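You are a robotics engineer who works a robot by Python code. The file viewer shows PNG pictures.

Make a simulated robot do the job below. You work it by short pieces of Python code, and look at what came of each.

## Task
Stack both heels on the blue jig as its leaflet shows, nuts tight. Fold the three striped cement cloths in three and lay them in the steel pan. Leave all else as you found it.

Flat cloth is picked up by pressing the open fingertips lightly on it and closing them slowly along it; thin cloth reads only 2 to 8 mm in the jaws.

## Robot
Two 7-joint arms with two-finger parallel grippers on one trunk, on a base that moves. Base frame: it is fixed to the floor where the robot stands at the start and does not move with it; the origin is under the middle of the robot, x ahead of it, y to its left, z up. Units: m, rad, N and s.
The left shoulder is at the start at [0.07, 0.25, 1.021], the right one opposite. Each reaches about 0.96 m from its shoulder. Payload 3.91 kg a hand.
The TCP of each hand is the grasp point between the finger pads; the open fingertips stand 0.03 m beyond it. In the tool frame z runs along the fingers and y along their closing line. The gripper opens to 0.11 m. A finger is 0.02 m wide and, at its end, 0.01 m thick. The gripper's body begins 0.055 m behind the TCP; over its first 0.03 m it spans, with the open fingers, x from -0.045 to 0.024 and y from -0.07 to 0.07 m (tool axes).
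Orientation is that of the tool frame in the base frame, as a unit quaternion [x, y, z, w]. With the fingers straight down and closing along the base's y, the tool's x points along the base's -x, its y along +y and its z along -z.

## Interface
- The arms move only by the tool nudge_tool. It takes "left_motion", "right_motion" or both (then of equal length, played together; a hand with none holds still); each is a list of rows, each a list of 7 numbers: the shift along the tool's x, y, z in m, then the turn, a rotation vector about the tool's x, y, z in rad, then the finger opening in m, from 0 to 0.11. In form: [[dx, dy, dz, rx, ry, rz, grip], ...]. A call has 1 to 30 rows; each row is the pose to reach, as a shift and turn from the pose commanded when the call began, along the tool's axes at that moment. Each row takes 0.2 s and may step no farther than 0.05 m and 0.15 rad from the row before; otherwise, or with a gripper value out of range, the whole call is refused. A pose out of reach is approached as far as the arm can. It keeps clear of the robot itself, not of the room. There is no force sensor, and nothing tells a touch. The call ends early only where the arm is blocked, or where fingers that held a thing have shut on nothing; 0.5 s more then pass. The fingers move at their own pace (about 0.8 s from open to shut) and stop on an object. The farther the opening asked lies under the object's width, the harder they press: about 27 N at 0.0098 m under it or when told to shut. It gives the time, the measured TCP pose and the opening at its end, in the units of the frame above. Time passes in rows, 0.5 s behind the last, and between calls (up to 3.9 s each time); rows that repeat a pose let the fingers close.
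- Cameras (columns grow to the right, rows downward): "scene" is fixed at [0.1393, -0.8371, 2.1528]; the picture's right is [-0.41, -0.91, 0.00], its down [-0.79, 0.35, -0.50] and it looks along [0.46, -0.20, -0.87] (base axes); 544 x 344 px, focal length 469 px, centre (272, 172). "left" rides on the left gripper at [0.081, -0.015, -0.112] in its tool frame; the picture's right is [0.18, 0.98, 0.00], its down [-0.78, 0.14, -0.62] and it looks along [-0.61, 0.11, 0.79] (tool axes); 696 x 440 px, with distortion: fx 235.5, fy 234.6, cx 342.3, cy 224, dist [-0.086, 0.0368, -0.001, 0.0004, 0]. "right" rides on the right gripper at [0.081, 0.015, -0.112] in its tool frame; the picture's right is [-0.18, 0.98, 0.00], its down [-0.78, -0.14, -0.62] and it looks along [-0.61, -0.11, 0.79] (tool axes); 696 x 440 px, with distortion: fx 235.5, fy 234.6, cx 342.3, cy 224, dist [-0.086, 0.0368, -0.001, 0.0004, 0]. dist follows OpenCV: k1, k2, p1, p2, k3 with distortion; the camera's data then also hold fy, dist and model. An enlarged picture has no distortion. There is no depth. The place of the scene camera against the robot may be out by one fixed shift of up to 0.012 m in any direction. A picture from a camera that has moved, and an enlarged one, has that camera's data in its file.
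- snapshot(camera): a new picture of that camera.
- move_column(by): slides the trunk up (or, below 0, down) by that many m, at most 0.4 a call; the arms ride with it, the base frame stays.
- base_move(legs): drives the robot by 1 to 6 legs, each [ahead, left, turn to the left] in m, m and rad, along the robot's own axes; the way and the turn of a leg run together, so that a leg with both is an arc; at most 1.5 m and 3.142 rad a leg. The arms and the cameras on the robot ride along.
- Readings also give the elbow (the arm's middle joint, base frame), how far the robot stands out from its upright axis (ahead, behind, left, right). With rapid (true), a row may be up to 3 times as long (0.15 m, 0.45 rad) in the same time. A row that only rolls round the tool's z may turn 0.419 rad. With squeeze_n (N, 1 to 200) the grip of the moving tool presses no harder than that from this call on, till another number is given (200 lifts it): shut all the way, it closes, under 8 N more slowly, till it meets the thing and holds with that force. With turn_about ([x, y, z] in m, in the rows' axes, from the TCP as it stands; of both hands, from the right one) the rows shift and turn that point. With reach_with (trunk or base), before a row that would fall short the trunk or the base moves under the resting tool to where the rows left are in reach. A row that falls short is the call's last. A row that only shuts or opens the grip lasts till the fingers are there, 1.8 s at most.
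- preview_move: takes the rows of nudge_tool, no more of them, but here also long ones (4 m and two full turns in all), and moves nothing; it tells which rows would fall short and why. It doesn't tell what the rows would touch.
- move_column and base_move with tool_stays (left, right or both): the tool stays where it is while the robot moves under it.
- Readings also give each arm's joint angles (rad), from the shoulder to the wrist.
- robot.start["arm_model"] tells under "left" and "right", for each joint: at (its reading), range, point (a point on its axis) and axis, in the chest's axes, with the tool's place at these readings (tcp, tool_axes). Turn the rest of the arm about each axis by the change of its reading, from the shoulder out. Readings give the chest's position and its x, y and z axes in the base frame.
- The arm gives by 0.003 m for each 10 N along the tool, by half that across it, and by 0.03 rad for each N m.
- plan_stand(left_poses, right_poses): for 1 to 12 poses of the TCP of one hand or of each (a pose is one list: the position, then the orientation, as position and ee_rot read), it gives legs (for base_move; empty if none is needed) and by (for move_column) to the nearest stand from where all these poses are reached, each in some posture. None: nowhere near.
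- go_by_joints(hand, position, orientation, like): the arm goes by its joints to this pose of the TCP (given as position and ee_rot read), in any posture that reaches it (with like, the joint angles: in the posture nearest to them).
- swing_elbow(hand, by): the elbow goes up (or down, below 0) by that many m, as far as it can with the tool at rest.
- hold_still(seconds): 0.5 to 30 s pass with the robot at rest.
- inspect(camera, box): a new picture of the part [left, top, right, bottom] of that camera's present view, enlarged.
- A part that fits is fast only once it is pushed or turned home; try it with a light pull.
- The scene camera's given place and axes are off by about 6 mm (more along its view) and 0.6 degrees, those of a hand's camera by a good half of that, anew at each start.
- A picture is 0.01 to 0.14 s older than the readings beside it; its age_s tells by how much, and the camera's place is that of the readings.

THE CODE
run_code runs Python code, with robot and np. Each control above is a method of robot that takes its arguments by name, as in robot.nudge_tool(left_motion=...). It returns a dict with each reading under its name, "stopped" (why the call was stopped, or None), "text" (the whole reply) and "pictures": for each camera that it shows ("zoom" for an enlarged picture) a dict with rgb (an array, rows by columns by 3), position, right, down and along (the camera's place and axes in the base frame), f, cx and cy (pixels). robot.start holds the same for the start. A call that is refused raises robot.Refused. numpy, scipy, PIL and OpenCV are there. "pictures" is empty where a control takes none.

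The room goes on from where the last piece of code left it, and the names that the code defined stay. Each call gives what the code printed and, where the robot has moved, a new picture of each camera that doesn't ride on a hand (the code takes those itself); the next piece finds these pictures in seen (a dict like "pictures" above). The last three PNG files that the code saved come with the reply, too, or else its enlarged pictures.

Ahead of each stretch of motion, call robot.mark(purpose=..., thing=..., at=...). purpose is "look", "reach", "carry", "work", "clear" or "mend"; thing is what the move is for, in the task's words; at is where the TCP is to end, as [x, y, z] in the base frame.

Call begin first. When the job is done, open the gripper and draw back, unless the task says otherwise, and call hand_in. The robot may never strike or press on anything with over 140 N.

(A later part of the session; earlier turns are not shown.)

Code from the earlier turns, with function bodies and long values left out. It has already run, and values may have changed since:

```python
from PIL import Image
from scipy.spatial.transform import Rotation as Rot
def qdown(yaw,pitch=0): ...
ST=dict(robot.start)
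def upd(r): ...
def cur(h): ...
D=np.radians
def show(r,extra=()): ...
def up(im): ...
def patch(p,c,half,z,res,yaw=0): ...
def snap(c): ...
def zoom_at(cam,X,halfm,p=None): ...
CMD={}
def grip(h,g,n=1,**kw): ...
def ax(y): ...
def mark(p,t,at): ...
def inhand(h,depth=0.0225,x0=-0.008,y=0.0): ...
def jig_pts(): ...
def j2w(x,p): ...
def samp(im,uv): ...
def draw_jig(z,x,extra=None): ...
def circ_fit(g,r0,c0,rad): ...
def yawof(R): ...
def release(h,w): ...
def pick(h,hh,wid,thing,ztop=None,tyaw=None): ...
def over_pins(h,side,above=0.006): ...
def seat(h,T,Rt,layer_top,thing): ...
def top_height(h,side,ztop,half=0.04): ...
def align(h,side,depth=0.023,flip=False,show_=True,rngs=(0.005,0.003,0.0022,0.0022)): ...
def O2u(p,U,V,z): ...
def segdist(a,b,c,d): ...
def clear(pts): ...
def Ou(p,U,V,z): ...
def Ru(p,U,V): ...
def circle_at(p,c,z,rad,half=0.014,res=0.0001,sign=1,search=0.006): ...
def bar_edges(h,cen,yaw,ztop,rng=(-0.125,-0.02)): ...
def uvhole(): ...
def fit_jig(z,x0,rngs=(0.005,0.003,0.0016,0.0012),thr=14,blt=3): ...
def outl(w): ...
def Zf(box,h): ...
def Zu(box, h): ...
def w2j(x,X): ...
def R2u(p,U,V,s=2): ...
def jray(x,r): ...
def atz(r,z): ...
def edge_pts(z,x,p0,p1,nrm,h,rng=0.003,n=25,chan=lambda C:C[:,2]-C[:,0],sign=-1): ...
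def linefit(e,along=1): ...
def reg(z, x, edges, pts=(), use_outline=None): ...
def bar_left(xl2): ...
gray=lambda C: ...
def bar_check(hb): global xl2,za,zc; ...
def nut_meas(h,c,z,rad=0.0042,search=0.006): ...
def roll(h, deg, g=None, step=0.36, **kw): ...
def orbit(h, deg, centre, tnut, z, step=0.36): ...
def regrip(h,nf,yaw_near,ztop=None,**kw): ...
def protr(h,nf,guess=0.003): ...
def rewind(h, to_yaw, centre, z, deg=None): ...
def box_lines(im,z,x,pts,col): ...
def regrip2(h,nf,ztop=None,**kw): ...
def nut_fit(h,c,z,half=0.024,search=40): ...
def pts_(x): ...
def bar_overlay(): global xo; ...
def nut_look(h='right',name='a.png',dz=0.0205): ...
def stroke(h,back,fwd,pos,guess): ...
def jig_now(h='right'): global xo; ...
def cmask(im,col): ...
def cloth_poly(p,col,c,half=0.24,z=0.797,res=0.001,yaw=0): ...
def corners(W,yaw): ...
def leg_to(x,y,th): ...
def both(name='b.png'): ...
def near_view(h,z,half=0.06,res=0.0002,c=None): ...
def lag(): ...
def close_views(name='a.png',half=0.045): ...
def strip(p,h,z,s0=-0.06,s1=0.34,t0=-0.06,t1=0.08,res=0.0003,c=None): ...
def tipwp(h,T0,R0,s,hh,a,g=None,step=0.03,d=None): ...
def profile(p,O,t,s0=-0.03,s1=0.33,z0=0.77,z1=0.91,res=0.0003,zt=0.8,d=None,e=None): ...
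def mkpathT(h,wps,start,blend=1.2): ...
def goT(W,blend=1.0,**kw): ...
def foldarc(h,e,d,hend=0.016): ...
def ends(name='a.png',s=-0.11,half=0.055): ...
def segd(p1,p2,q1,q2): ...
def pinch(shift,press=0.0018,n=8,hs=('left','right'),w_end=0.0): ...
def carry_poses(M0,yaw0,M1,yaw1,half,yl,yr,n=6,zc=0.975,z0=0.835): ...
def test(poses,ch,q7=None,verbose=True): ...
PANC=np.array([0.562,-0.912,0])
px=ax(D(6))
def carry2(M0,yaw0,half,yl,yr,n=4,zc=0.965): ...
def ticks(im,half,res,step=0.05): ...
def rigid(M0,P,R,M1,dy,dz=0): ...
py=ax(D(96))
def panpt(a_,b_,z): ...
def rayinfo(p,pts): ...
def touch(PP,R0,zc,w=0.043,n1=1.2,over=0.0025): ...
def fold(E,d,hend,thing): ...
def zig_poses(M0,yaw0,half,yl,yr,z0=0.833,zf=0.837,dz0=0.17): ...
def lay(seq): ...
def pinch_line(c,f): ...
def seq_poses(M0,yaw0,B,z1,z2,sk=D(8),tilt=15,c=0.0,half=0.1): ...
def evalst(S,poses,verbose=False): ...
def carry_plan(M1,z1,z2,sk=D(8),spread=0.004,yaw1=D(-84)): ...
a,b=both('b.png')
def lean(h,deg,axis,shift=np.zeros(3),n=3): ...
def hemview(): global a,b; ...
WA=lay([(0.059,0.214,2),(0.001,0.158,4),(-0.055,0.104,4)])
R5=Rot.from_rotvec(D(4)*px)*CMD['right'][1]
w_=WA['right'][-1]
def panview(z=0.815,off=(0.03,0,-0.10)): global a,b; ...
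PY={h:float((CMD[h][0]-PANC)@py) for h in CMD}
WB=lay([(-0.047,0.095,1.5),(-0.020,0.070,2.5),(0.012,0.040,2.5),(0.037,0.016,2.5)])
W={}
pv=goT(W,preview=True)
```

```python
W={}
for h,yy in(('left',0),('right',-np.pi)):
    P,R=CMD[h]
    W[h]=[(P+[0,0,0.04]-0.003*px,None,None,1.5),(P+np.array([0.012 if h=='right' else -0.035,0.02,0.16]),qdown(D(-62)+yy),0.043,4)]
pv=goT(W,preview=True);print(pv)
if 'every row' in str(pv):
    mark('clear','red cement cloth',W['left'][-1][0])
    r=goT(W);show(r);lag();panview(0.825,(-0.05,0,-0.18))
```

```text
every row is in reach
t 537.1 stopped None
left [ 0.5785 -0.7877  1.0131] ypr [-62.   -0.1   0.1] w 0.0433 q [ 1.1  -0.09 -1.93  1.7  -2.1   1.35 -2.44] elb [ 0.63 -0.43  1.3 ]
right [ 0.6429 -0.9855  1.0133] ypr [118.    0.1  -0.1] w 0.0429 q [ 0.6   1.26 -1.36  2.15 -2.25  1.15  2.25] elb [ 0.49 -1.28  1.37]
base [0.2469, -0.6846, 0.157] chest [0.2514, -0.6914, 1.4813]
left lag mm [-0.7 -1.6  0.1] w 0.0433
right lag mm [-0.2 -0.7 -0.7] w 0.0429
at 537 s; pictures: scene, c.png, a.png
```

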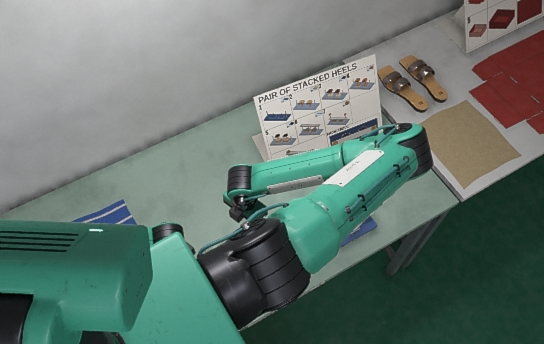

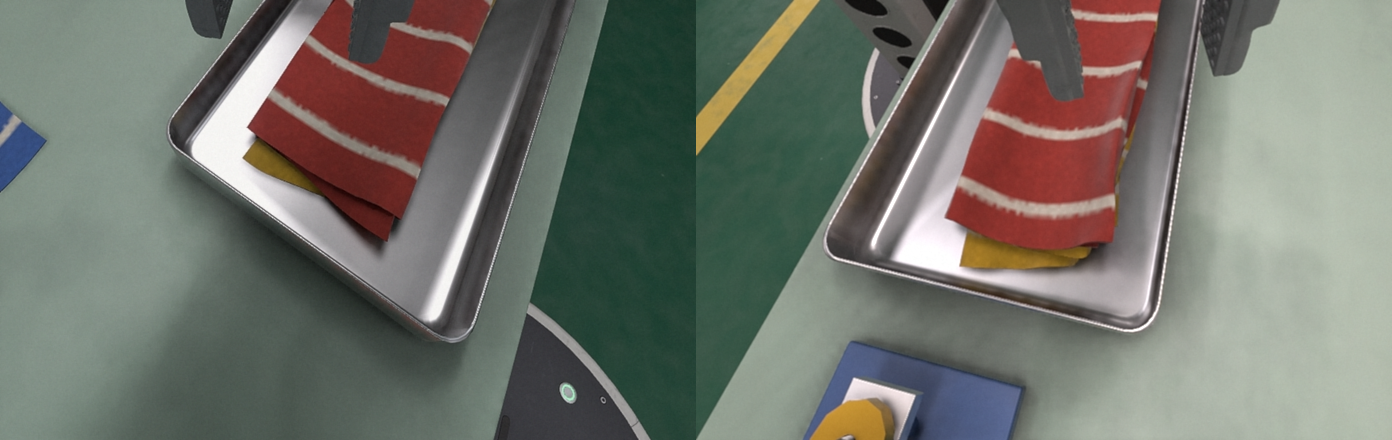

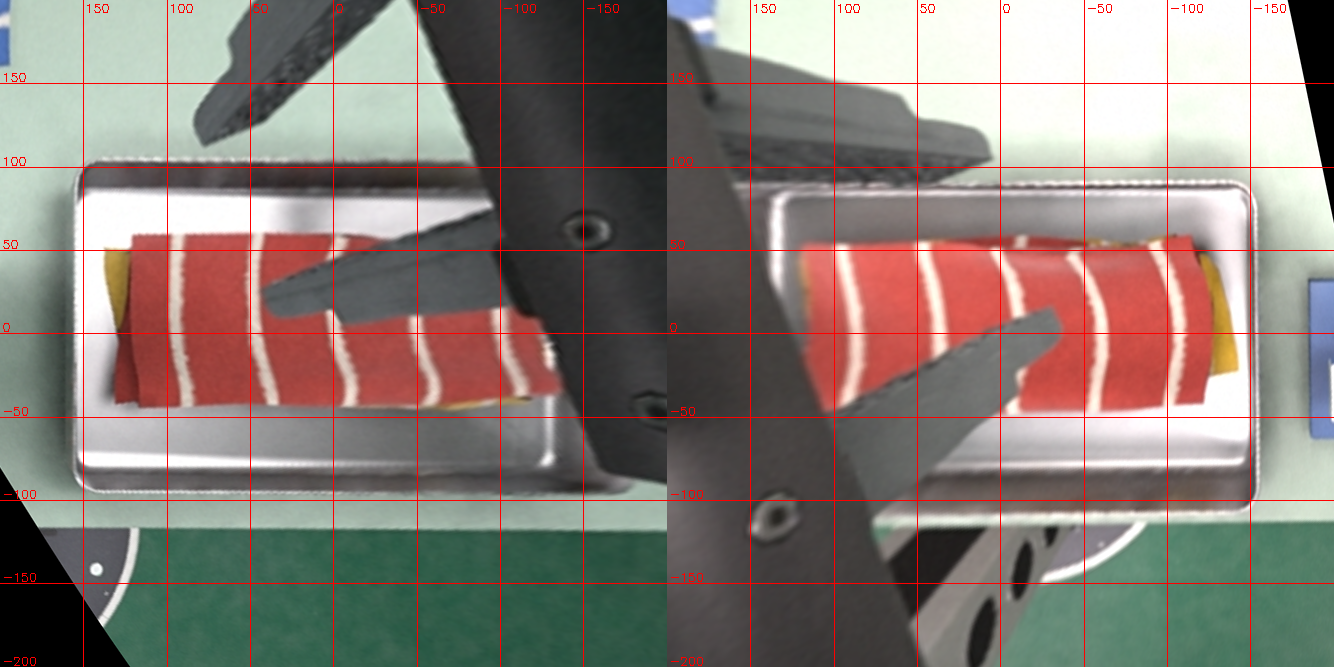

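```python
CY=D(5.3);u=ax(CY);v=ax(CY+np.pi/2)
PL=np.array([0.720,-0.472,0]);PR=np.array([0.915,-0.454,0]);M1b=(PL+PR)/2
M0=(CMD['left'][0]+CMD['right'][0])/2
W={'left':[],'right':[]}
for t,ty,z,n in((0.33,0.3,1.10,5),(0.68,0.66,1.16,5),(1,1,1.18,5)):
    M=M0+(M1b-M0)*t;y=D(-68)+(CY-D(-68))*ty;yh=D(-62)+(CY-D(-62))*ty;hf=0.103+(0.098-0.103)*t
    W['left'].append((np.r_[(M-hf*ax(y))[:2],z],qdown(yh),0.043,n));W['right'].append((np.r_[(M+hf*ax(y))[:2],z],qdown(yh-np.pi),0.043,n))
pv=goT(W,preview=True);print(pv)
if 'every row' in str(pv):
    mark('reach','blue cement cloth',[*PL[:2],0.833])
    r=goT(W);show(r);lag()
    a,b=both('b.png')
```

```text
every row is in reach
t 541.4 stopped None
left [ 0.7188 -0.473   1.1804] ypr [ 5.2 -0.1 -0. ] w 0.0433 q [ 1.34  0.7  -1.59  2.   -1.81  1.49 -1.89] elb [ 0.55 -0.15  1.41]
right [ 0.9151 -0.4531  1.1801] ypr [-174.8    0.    -0.1] w 0.0429 q [ 1.32 -0.2  -1.38  0.72 -1.92  1.54  0.97] elb [ 0.71 -0.77  1.39]
base [0.2469, -0.6845, 0.157] chest [0.2531, -0.6864, 1.4816]
left lag mm [-1.1 -0.9  0.4] w 0.0433
right lag mm [0.  0.8 0.1] w 0.0429
at 541 s; pictures: scene, b.png
```

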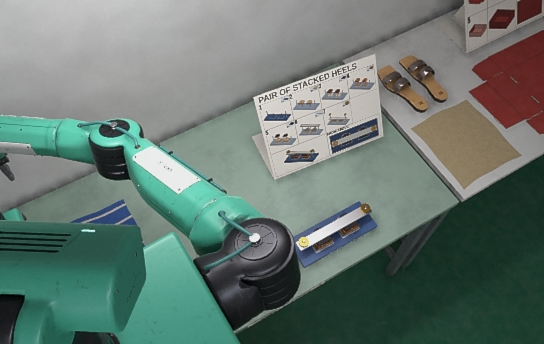

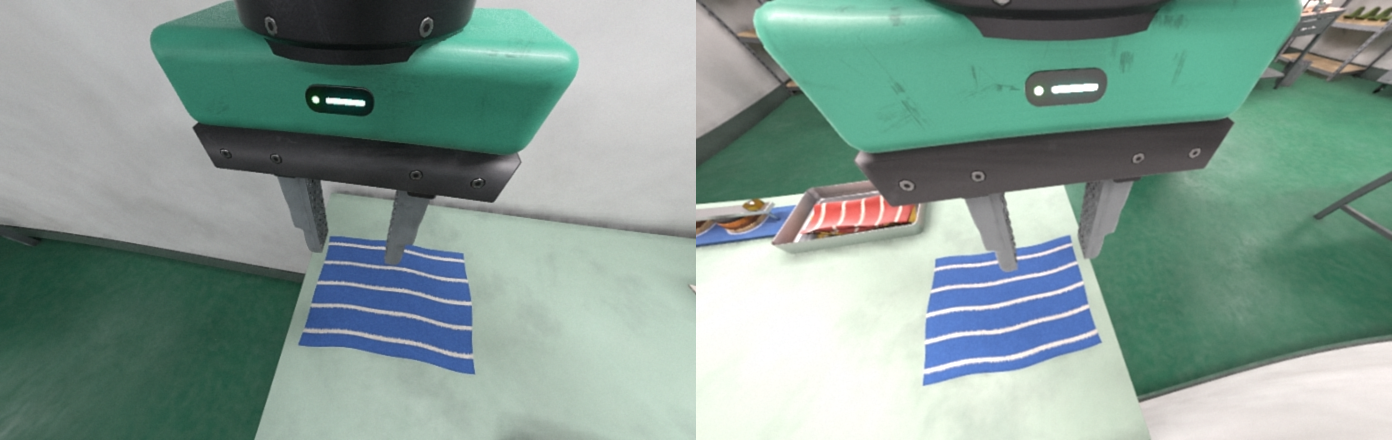

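```python
zz=zoom_at('right',PANC+[0,0,0.82],0.12);Image.fromarray(up(zz['rgb'])).save('c.png')
r=upd(robot.move_column(by=-0.30));show(r)
for h in CMD: CMD[h]=(CMD[h][0]+[0,0,-0.30],CMD[h][1])
lag()
a,b=both('b.png')
ims=[]
for p,h in ((a,'left'),(b,'right')):
    im,w=patch(p,cur(h)[0],0.13,0.799,0.0004,CY);ims.append(ticks(im,0.13,0.0004,0.02))
Image.fromarray(np.hstack(ims)).save('a.png')
```

```text
t 545.8 stopped None
left [ 0.7187 -0.4731  0.8815] ypr [ 5.2 -0.1 -0. ] w 0.0433 q [ 1.33  0.7  -1.58  2.   -1.81  1.5  -1.89] elb [ 0.55 -0.15  1.11]
right [ 0.9135 -0.4535  0.8814] ypr [-174.8    0.    -0.1] w 0.0429 q [ 1.32 -0.2  -1.36  0.72 -1.93  1.54  0.97] elb [ 0.71 -0.77  1.09]
base [0.2469, -0.6846, 0.157] chest [0.2518, -0.6867, 1.1821]
left lag mm [-1.2 -1.   1.5] w 0.0433
right lag mm [-1.6  0.4  1.4] w 0.0429
at 546 s; pictures: scene, c.png, b.png, a.png
```

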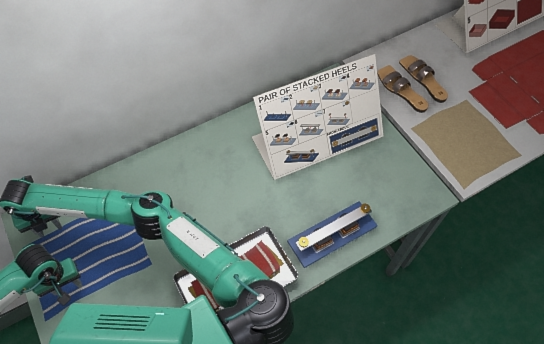

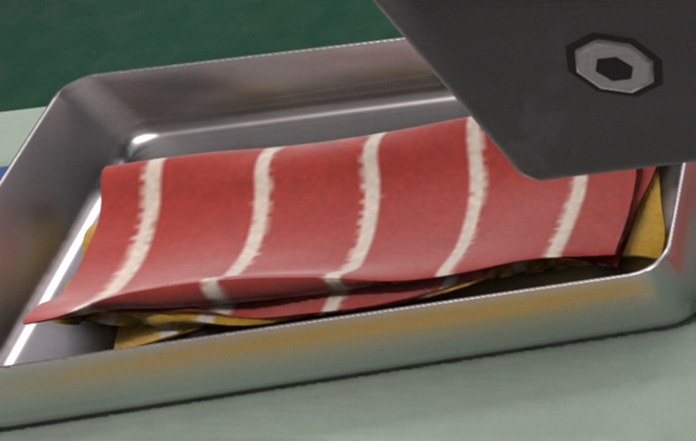

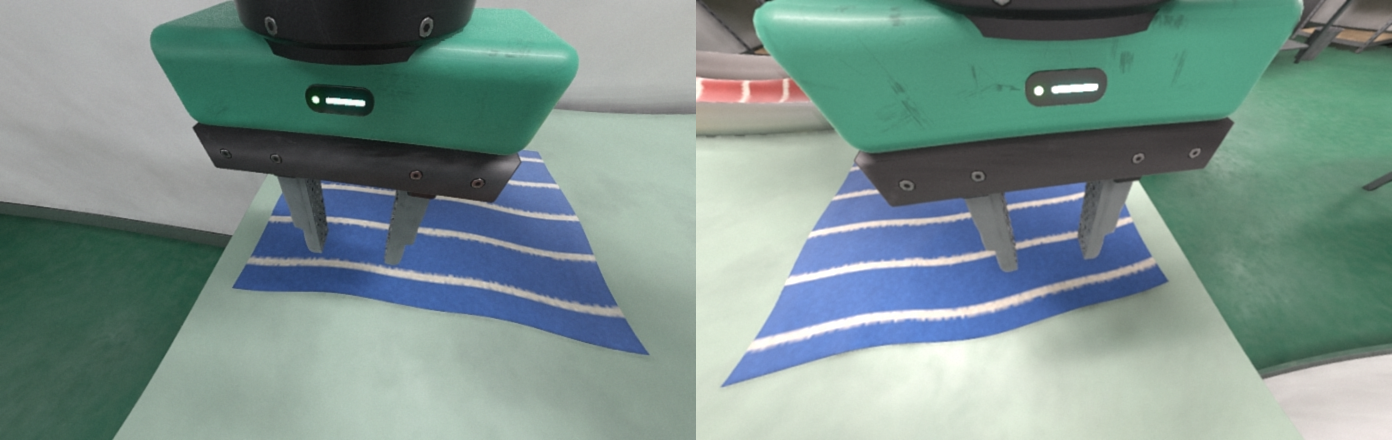

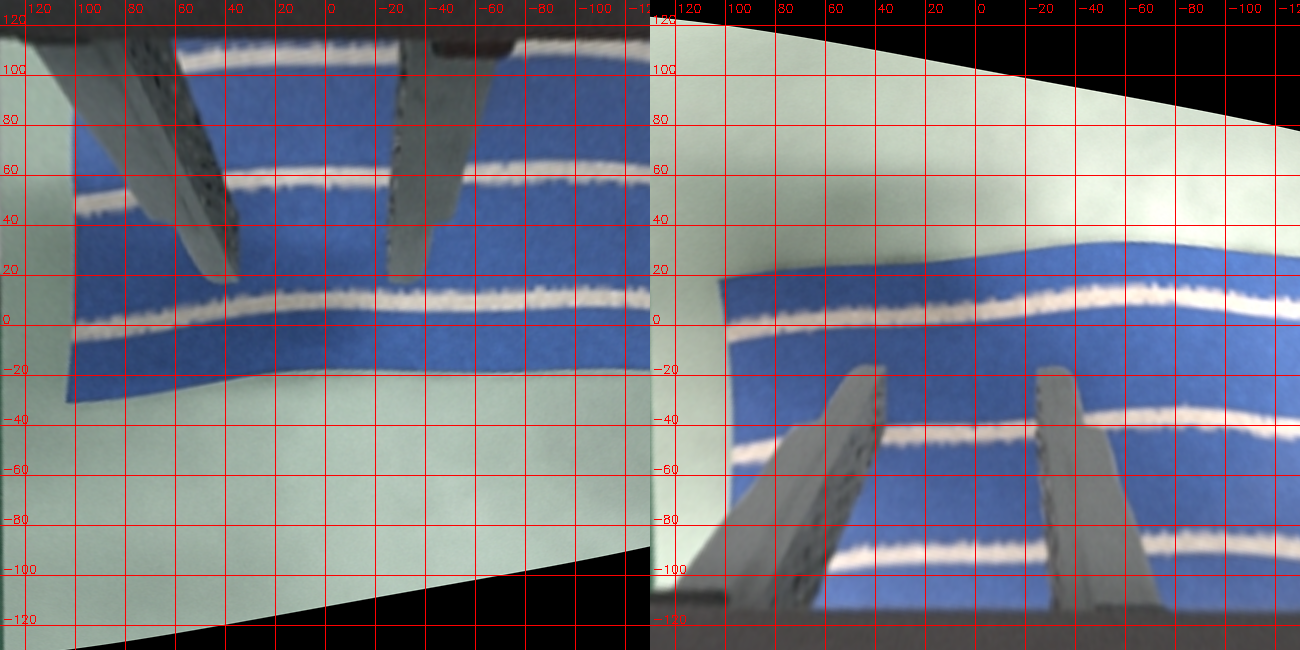

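```python
PP={'left':cur('left')[0]+0.003*u-0.002*v,'right':cur('right')[0]+0.005*u-0.004*v}
R0={'left':qdown(CY),'right':qdown(CY-np.pi)}
print(touch(PP,R0,{'left':0.833,'right':0.831},over=0.002))
print(cur('left')[0],cur('right')[0])
close_views('a.png',0.05)
```

```text
left lag mm [-0.8 -1.   2.1] w 0.0433
right lag mm [-0.1 -1.2  0.2] w 0.0429
{'left': np.float64(0.0020999999999999908), 'right': np.float64(0.000200000000000089)}
[ 0.7211 -0.4758  0.8331] [ 0.9187 -0.4582  0.8292]
at 548 s; pictures: scene, a.png
```

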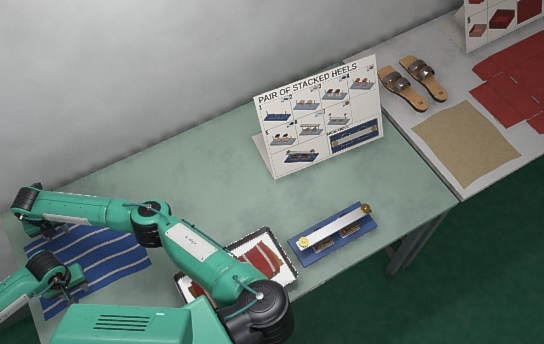

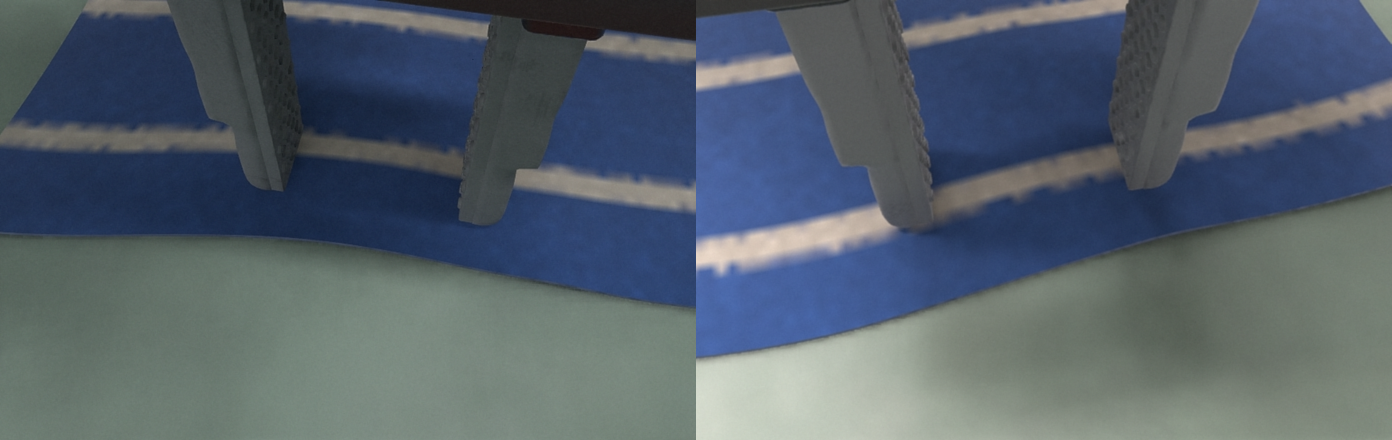

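```python
r=goT({'right':[(CMD['right'][0]-[0,0,0.003],None,None,1)]});lag();print(cur('right')[0])
```

```text
left lag mm [-0.9 -0.9  2.1] w 0.0433
right lag mm [-0.4 -0.7  2.7] w 0.0429
[ 0.9184 -0.4577  0.8287]
at 548 s; pictures: scene
```

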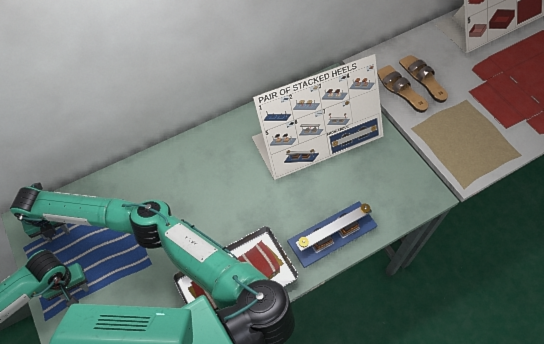

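```python
pinch(0*v,n=6)
close_views('c.png',0.05)
a,b=snap('left'),snap('right')
Image.fromarray(np.vstack([strip(a,'left',0.800,s0=-0.25,s1=0.11,t0=-0.05,t1=0.06),strip(b,'right',0.798,s0=-0.25,s1=0.11,t0=-0.06,t1=0.05)])).save('a.png')
```

```text
left lag mm [-0.7 -1.4  1.8] w 0.0023
right lag mm [-0.1 -0.4  1.7] w 0.0023
at 560 s; pictures: scene, c.png, a.png
```

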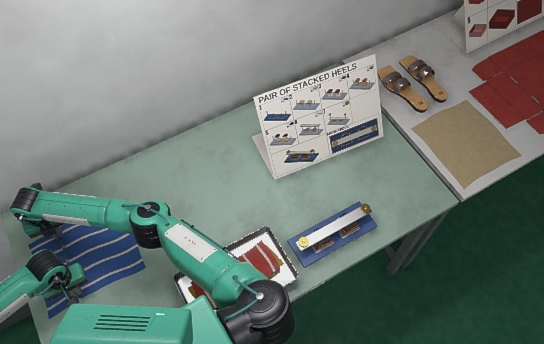

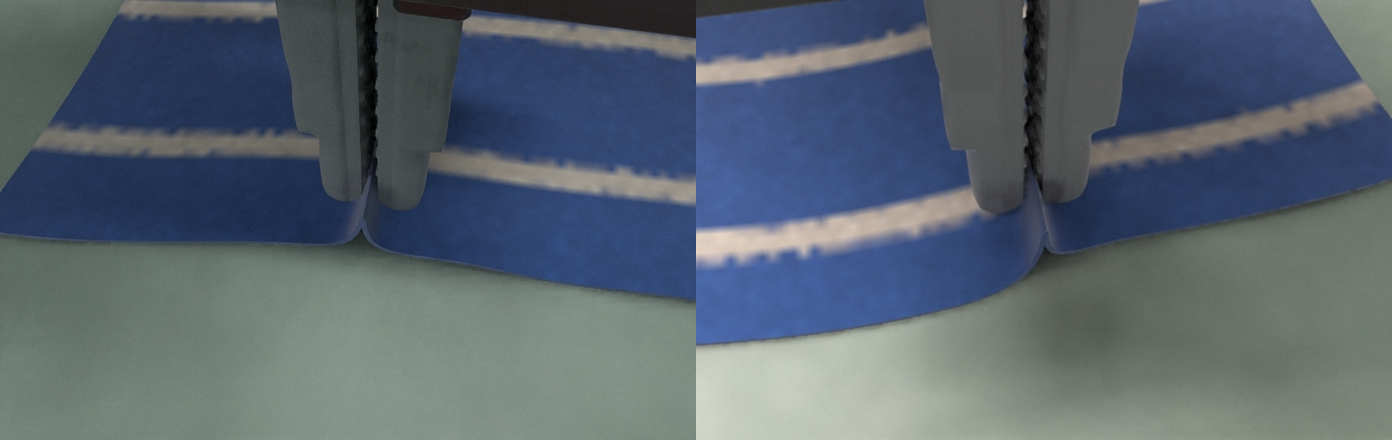

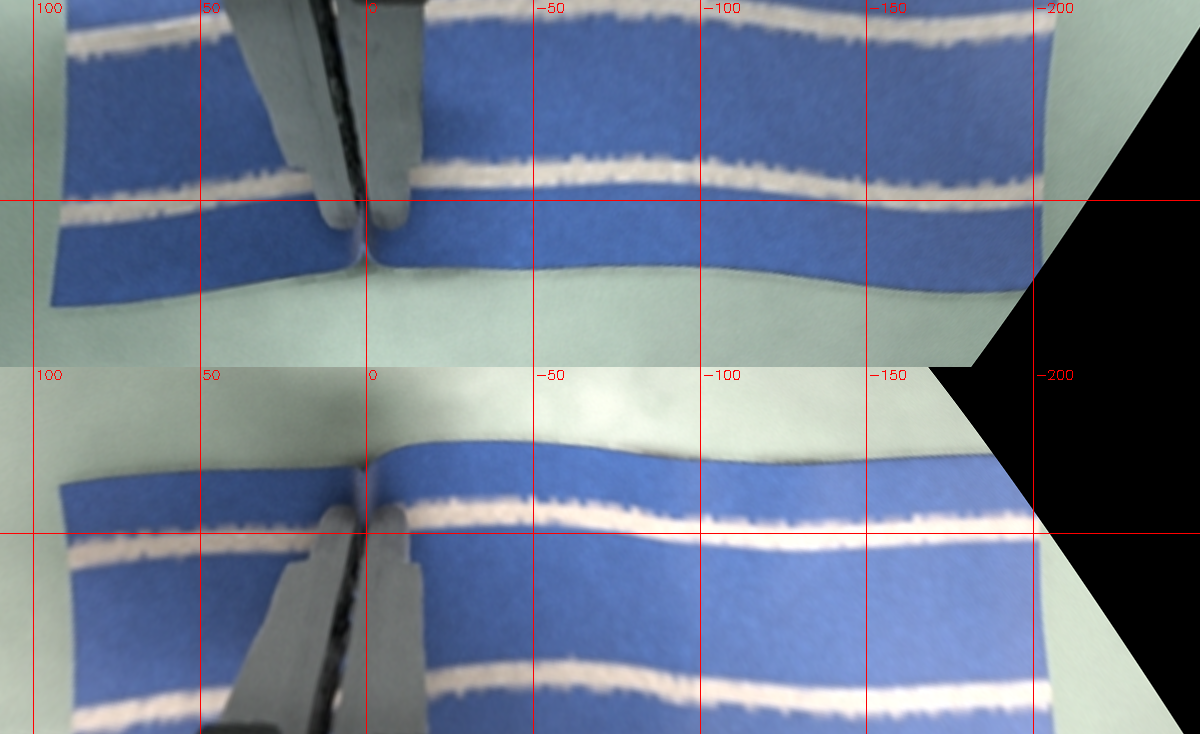

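```python
Pend={'left':panpt(0.060,0.0995,1.095),'right':panpt(0.056,-0.0985,1.095)}
Rend={'left':Rot.from_rotvec(D(3)*px)*qdown(D(-78)),'right':Rot.from_rotvec(D(-8)*px)*qdown(D(102))}
mark('carry','blue cement cloth',Pend['left'])
r=upd(robot.move_column(by=0.30));show(r)
for h in CMD: CMD[h]=(CMD[h][0]+[0,0,0.30],CMD[h][1])
lag()
M0=(CMD['left'][0]+CMD['right'][0])/2;d=CMD['right'][0]-CMD['left'][0];y0=np.arctan2(d[1],d[0]);hf0=np.hypot(*d[:2])/2
M1=(Pend['left']+Pend['right'])/2;d=Pend['right']-Pend['left'];y1=np.arctan2(d[1],d[0]);hf1=np.hypot(*d[:2])/2
print(hf0,hf1,np.degrees([y0,y1]))
W={'left':[],'right':[]}
for t,z,n in((0.25,1.13,4),(0.5,1.125,4),(0.75,1.115,4),(1,1.095,5)):
    M=M0+(M1-M0)*t;y=y0+(y1-y0)*t;hf=hf0+(hf1-hf0)*t;yh=CY+(D(-78)-CY)*t;n_=ax(y+np.pi/2)
    W['left'].append((np.r_[(M-hf*ax(y))[:2],z],Rot.from_rotvec(D(3*t)*n_)*qdown(yh),None,n))
    W['right'].append((np.r_[(M+hf*ax(y))[:2],z],Rot.from_rotvec(D(-8*t)*n_)*qdown(yh-np.pi),None,n))
pv=goT(W,preview=True);print(pv)
if 'every row' in str(pv) and ST['left_width']>0.0015 and ST['right_width']>0.0015:
    r=goT(W);show(r);lag();hemview()
```

```text
t 564.4 stopped None
left [ 0.7215 -0.4753  1.1309] ypr [ 5.2 -0.   0.3] w 0.0023 q [ 1.26  0.67 -1.63  1.94 -1.9   1.43 -1.9 ] elb [ 0.55 -0.15  1.38]
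right [ 0.919  -0.4564  1.1262] ypr [-174.7   -0.     0.1] w 0.0023 q [ 1.26 -0.23 -1.39  0.62 -1.96  1.46  0.91] elb [ 0.7  -0.76  1.37]
base [0.2469, -0.6846, 0.157] chest [0.2533, -0.6858, 1.4811]
left lag mm [-0.4 -0.5 -0.4] w 0.0023
right lag mm [ 0.2  0.6 -0.7] w 0.0023
0.0988891056743385 0.09902019995940227 [  5.1616 -85.1573]
every row is in reach
t 568.7 stopped None
left [ 0.6106 -0.8115  1.0946] ypr [-78.2   2.9   0.3] w 0.0023 q [ 1.25 -0.16 -1.84  1.68 -1.9   1.45 -2.75] elb [ 0.66 -0.46  1.35]
right [ 0.6281 -1.0065  1.0949] ypr [102.1   7.5   0.9] w 0.0023 q [ 0.67  1.37 -1.3   2.35 -2.2   1.38  2.57] elb [ 0.48 -1.3   1.41]
base [0.2469, -0.6846, 0.157] chest [0.2511, -0.6919, 1.4812]
left lag mm [-0.7 -4.7 -0.4] w 0.0023
right lag mm [ 0.1 -2.4 -0.1] w 0.0023
at 570 s; pictures: scene, a.png
```

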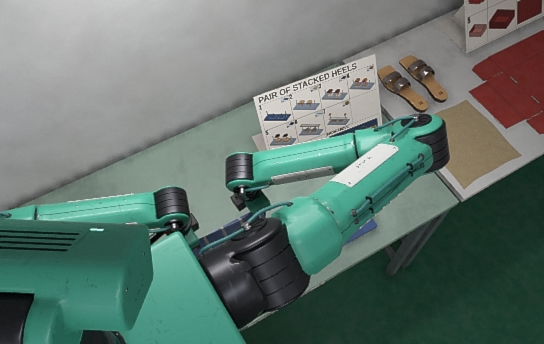

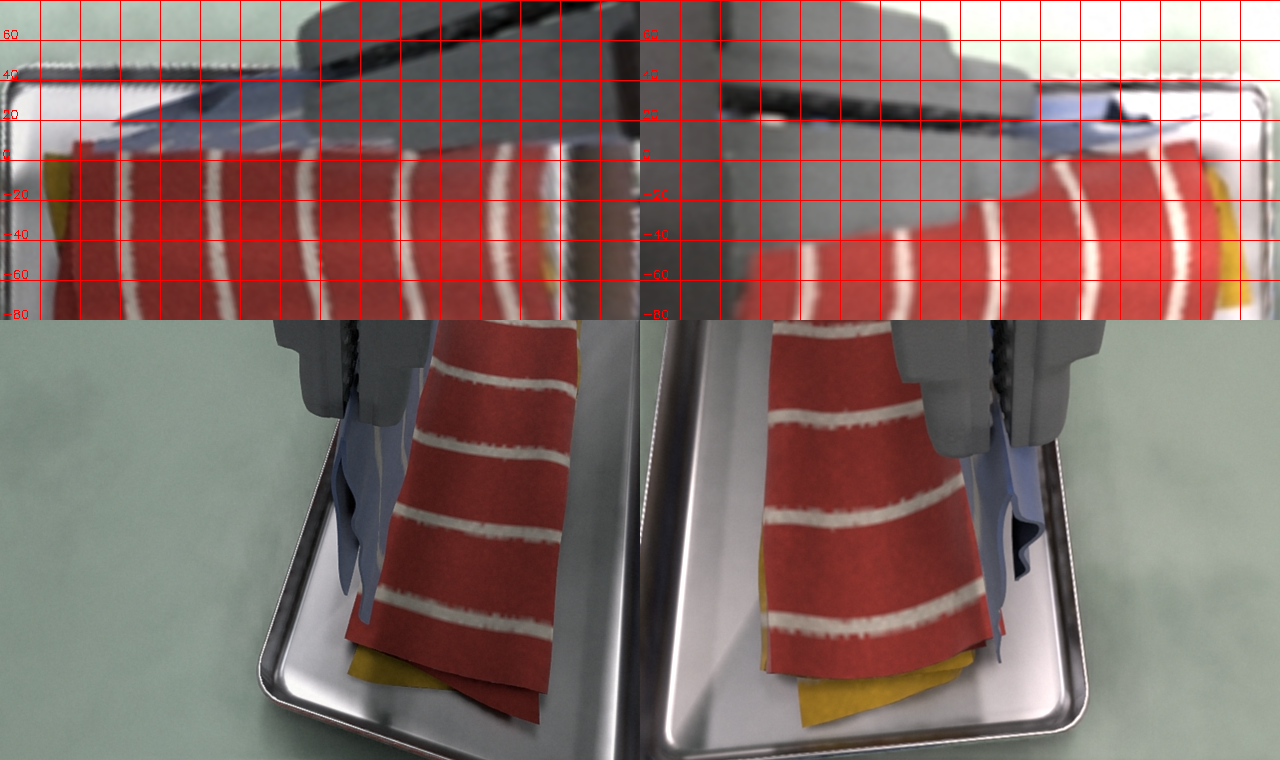

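```python
PY={'left':0.1015,'right':-0.0975};DX={'left':0.003,'right':-0.003};ZF={'left':0.851,'right':0.852}
WA=lay([(0.052,0.216,2.5),(-0.005,0.159,4),(-0.060,0.105,4)])
R5=Rot.from_rotvec(D(3)*px)*CMD['right'][1]
w_=WA['right'][-1];WA['right'][-1]=(w_[0]-0.001*py,R5,None,4)
pv=goT(WA,preview=True);print(pv)
if 'every row' in str(pv):
    mark('work','blue cement cloth',WA['left'][-1][0])
    r=goT(WA,blend=0.7);show(r);lag();panview(0.822)
```

```text
every row is in reach
t 573.4 stopped None
left [ 0.4943 -0.8213  0.9562] ypr [-78.2   2.7   0.4] w 0.0023 q [ 0.98 -0.24 -2.09  1.61 -2.16  1.33 -2.57] elb [ 0.61 -0.5   1.26]
right [ 0.5083 -1.0182  0.9575] ypr [101.9   4.6   0.6] w 0.0023 q [ 0.36  1.31 -1.54  2.24 -2.69  1.07  2.82] elb [ 0.46 -1.29  1.37]
base [0.2469, -0.6846, 0.157] chest [0.2505, -0.6921, 1.4818]
left lag mm [-0.4 -4.3  0.2] w 0.0023
right lag mm [-1.3 -1.7  0.5] w 0.0023
at 574 s; pictures: scene, c.png, a.png
```

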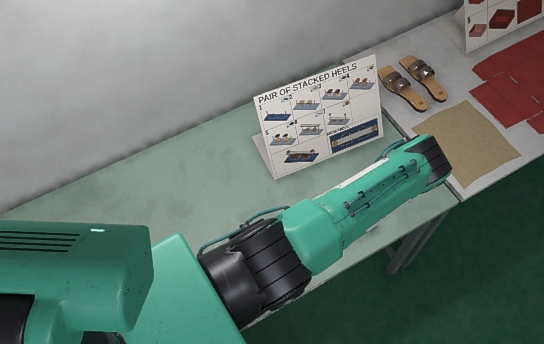

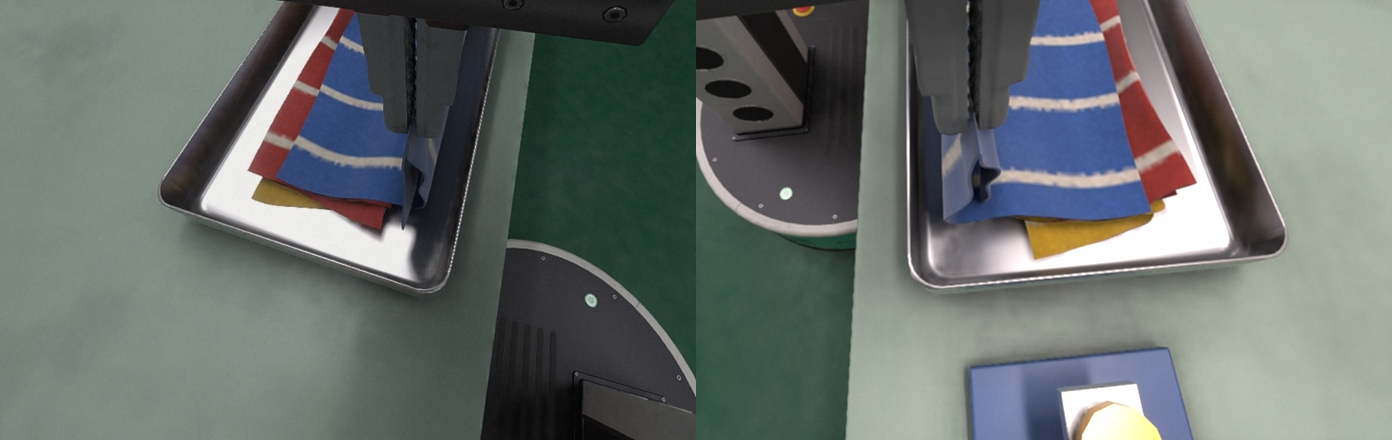

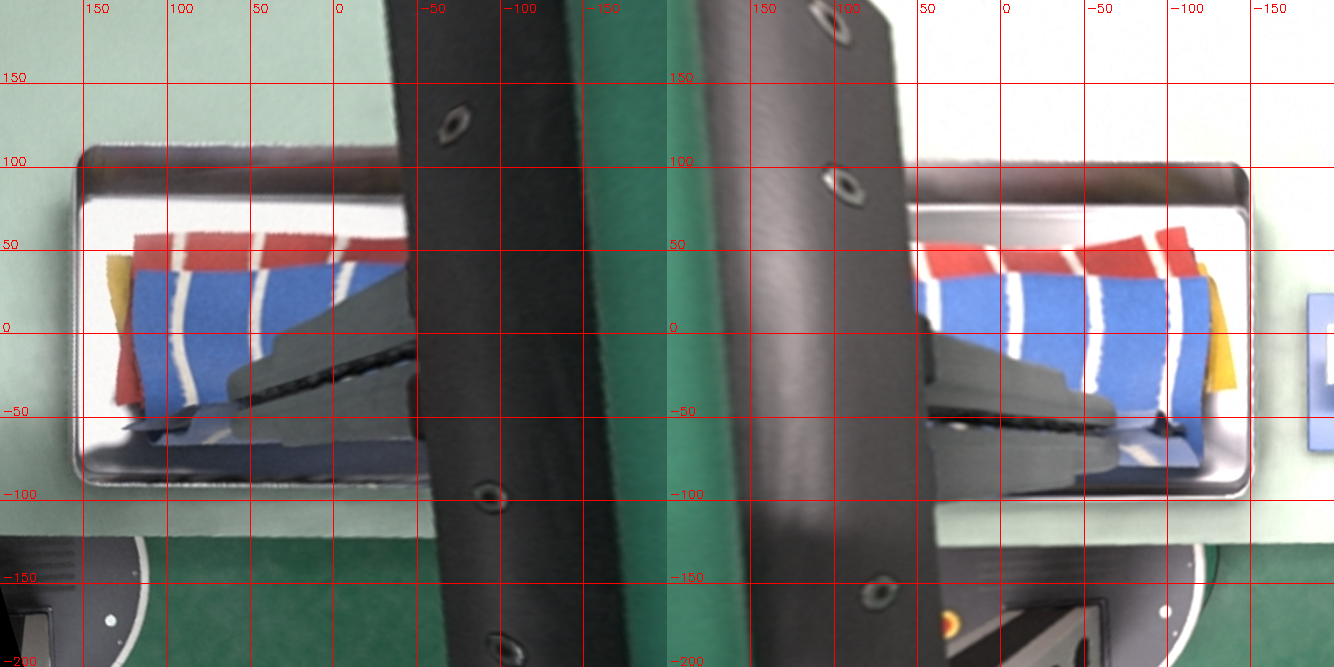

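```python
PY={h:float((CMD[h][0]-PANC)@py) for h in CMD}
DX={'left':0.003,'right':-0.003}
WB=lay([(-0.058,0.094,1.5),(-0.034,0.068,2.5),(-0.003,0.039,2.5),(0.021,0.016,2.5)])
pv=goT(WB,preview=True);print(pv)
if 'every row' in str(pv):
    mark('work','blue cement cloth',WB['left'][-1][0])
    r=goT(WB,blend=0.8);show(r);lag();panview(0.825,(-0.02,0,-0.04))
```

```text
every row is in reach
t 576.3 stopped None
left [ 0.5745 -0.8137  0.8677] ypr [-78.2   2.7   0.2] w 0.0023 q [ 0.91 -0.24 -2.12  1.26 -2.13  1.14 -2.84] elb [ 0.59 -0.5   1.24]
right [ 0.5898 -1.0091  0.8687] ypr [102.1   4.2   0.7] w 0.0023 q [ 0.44  1.1  -1.52  1.88 -2.54  0.97  2.65] elb [ 0.49 -1.26  1.3 ]
base [0.2469, -0.6846, 0.157] chest [0.2512, -0.6919, 1.4818]
left lag mm [-0.8 -5.2  0.7] w 0.0023
right lag mm [-0.4 -1.   0.7] w 0.0023
at 576 s; pictures: scene, c.png, a.png
```

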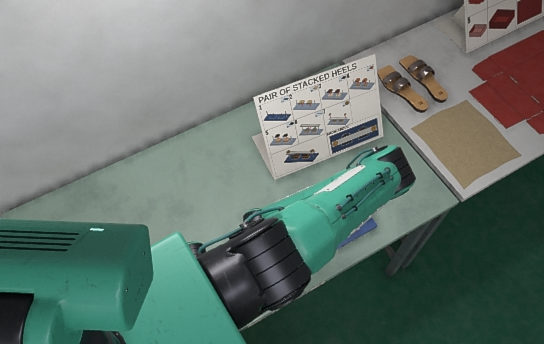

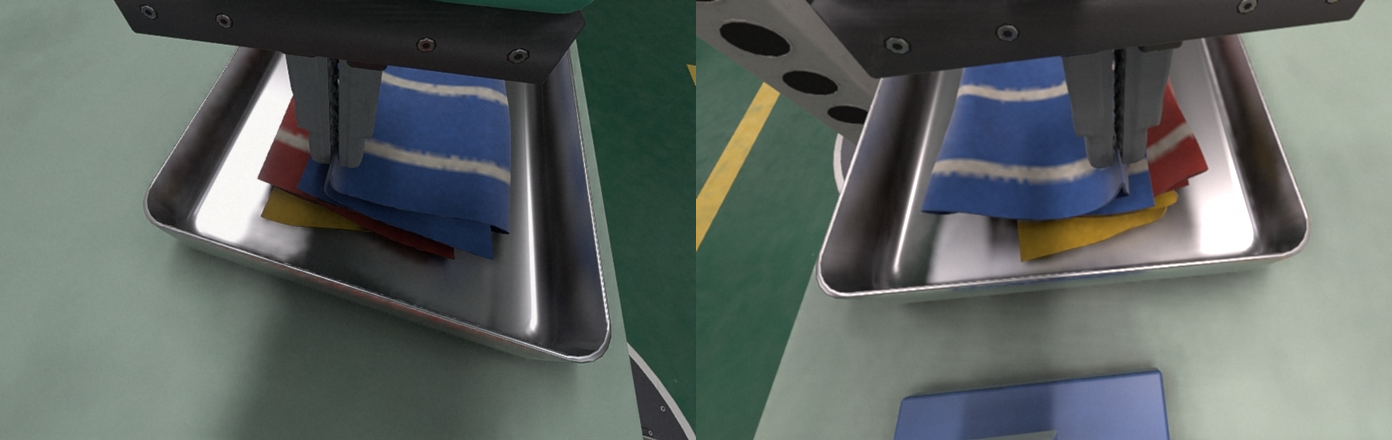

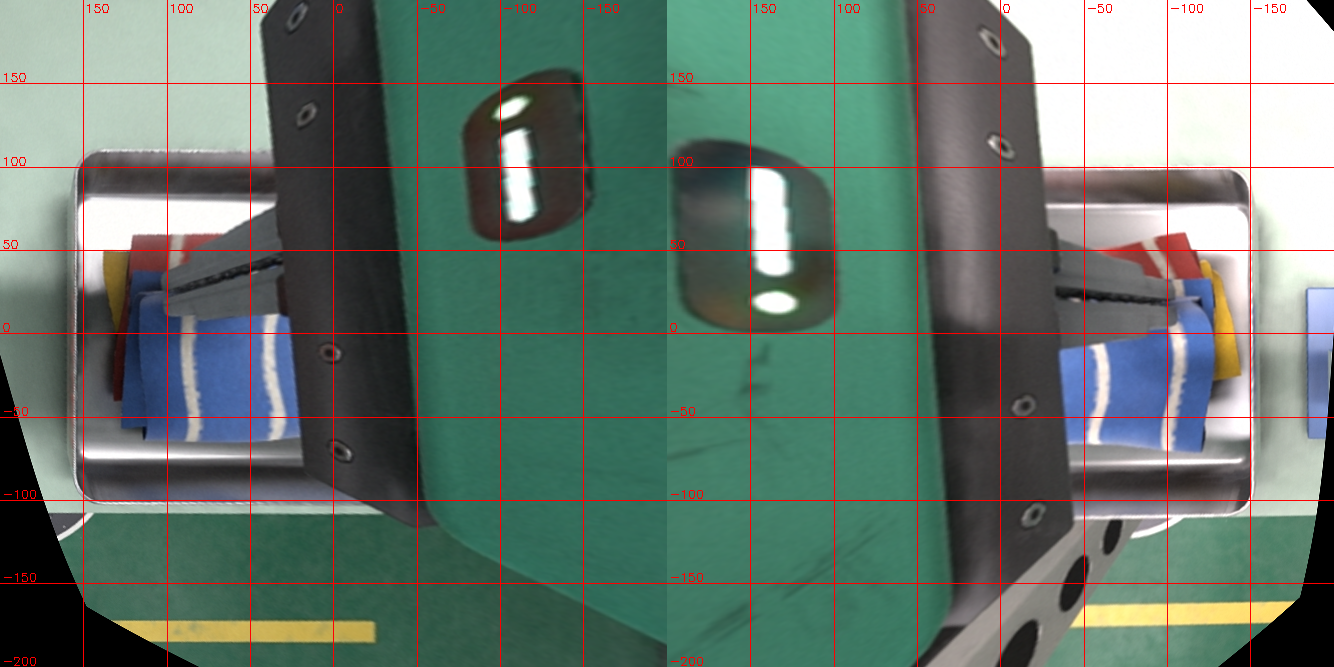

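```python
W={}
for h in('left','right'):
    P,R=CMD[h];R1=Rot.from_euler('z',D(4))*R
    W[h]=[(P+0.007*px+[0,0,-0.001],None,0.016,2),(P+0.008*px+[0,0,-0.001],None,0.016,1),(P+0.023*px+[0,0,-0.004],R1,None,3),(P+0.023*px+[0,0,-0.011],None,None,1.5)]
pv=goT(W,preview=True);print(pv)
if 'every row' in str(pv):
    mark('work','blue cement cloth',W['left'][-1][0])
    r=goT(W,blend=0.5);show(r);lag();close_views('d.png',0.07)
    W={}
    for h,yy in(('left',0),('right',-np.pi)):
        P,R=CMD[h]
        W[h]=[(P+[0,0,0.04],None,None,1.5),(P+0.03*px+[0,0,0.10],qdown(D(-70)+yy),0.03,2.5)]
    pv=goT(W,preview=True);print(pv)
    if 'every row' in str(pv):
        mark('clear','blue cement cloth',W['left'][-1][0])
        r=goT(W);show(r);lag();panview(0.83,(-0.06,0,-0.12))
```

```text
every row is in reach
t 578.9 stopped None
left [ 0.5983 -0.8082  0.8563] ypr [-74.    3.    0.6] w 0.0144 q [ 0.9  -0.24 -2.11  1.18 -2.11  1.12 -2.84] elb [ 0.59 -0.5   1.24]
right [ 0.6135 -1.006   0.8568] ypr [105.7   4.6   0.8] w 0.0144 q [ 0.47  1.06 -1.52  1.81 -2.51  0.97  2.55] elb [ 0.5  -1.25  1.29]
base [0.2469, -0.6846, 0.157] chest [0.2513, -0.6917, 1.4818]
left lag mm [ 0.2 -2.1  0.3] w 0.0144
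right lag mm [ 0.4 -0.3 -0.2] w 0.0144
every row is in reach
t 580.5 stopped None
left [ 0.6278 -0.8049  0.9566] ypr [-70.   -0.2   0.1] w 0.0304 q [ 1.06 -0.16 -1.98  1.43 -2.06  1.22 -2.74] elb [ 0.62 -0.46  1.28]
right [ 0.6427 -1.0032  0.9563] ypr [110.   -0.4  -0.1] w 0.0304 q [ 0.6   1.22 -1.48  2.02 -2.3   1.01  2.37] elb [ 0.5  -1.28  1.36]
base [0.2469, -0.6846, 0.157] chest [0.2515, -0.6917, 1.4821]
left lag mm [-0.2 -1.9  0.6] w 0.0304
right lag mm [-0.2 -0.7 -0.7] w 0.0304
at 581 s; pictures: scene, d.png, c.png, a.png
```

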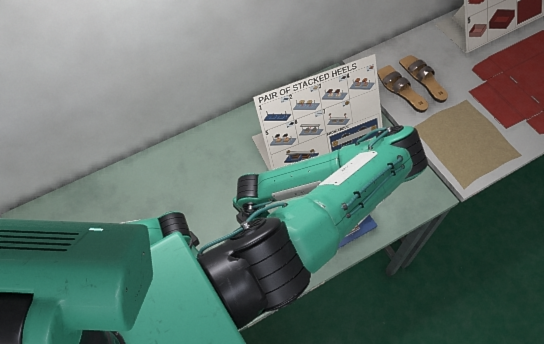

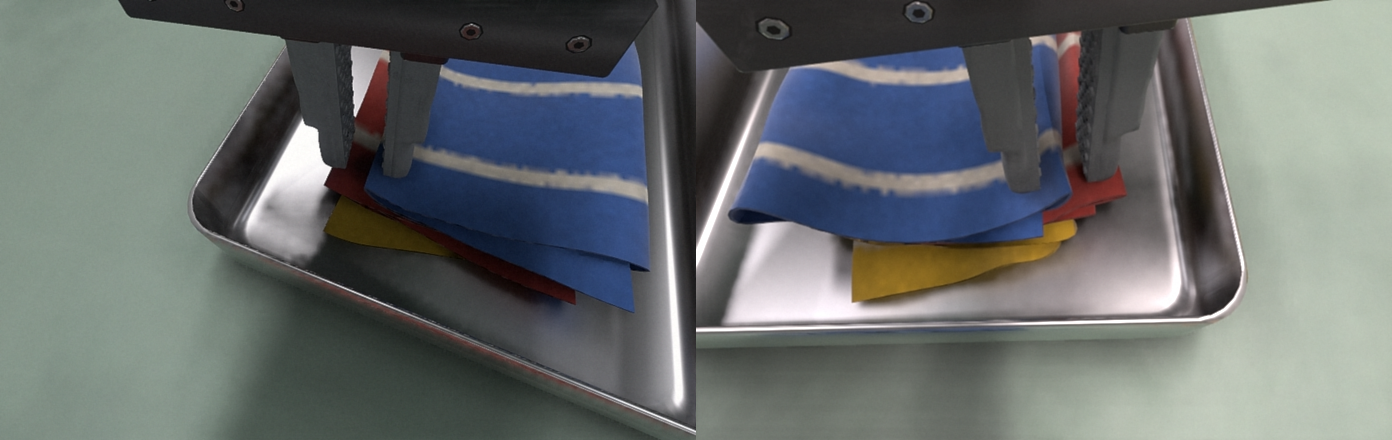

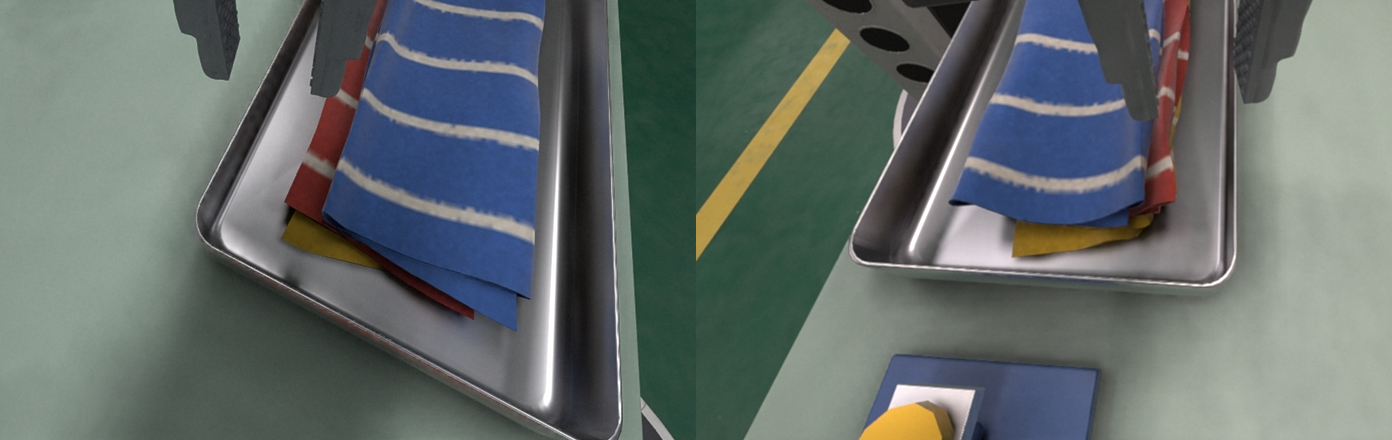

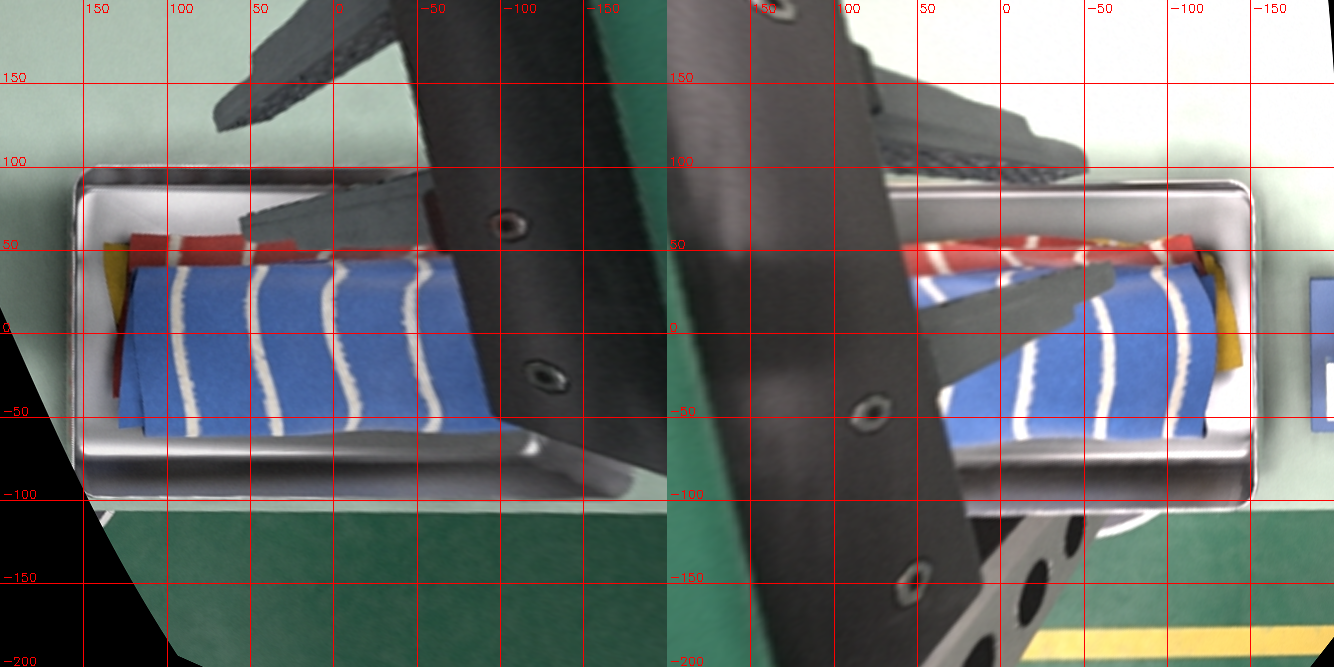

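```python
Rr=qdown(D(98))
W={'right':[(panpt(-0.012,-0.022,0.90),Rr,0.06,4),(panpt(-0.012,-0.022,0.866),None,0.06,2),(panpt(-0.010,-0.022,0.856),None,0.078,2),(panpt(-0.007,-0.022,0.850),None,0.098,2),(panpt(-0.007,-0.022,0.850),None,0.098,1)],
   'left':[(panpt(0.03,0.22,1.0),qdown(D(-60)),0.06,4),(panpt(0.0,0.27,1.03),qdown(D(-55)),0.08,7)]}
pv=goT(W,preview=True);print(pv)
if 'every row' in str(pv):
    mark('work','blue cement cloth',W['right'][-1][0])
    r=goT(W,blend=0.6);show(r);lag()
    ims=[up(zoom_at('left',PANC+[0,0,0.82],0.13)['rgb'])[:440,:696],up(zoom_at('right',cur('right')[0]-[0,0,0.03],0.09)['rgb'])[:440,:696]]
    Image.fromarray(np.hstack(ims)).save('c.png')
```

```text
every row is in reach
t 583.4 stopped None
left [ 0.5341 -0.6452  1.0308] ypr [-54.9   0.    0. ] w 0.0796 q [ 1.15  0.25 -2.01  2.09 -2.21  1.35 -2.24] elb [ 0.62 -0.3   1.32]
right [ 0.5576 -0.9355  0.8498] ypr [97.9 -0.2 -0. ] w 0.0979 q [ 0.37  0.98 -1.51  1.89 -2.63  0.99  2.83] elb [ 0.49 -1.23  1.26]
base [0.2469, -0.6846, 0.157] chest [0.2512, -0.6904, 1.4809]
left lag mm [ 0.3 -1.7  0.8] w 0.0796
right lag mm [ 0.3 -0.9 -0.2] w 0.0979
at 583 s; pictures: scene, c.png
```

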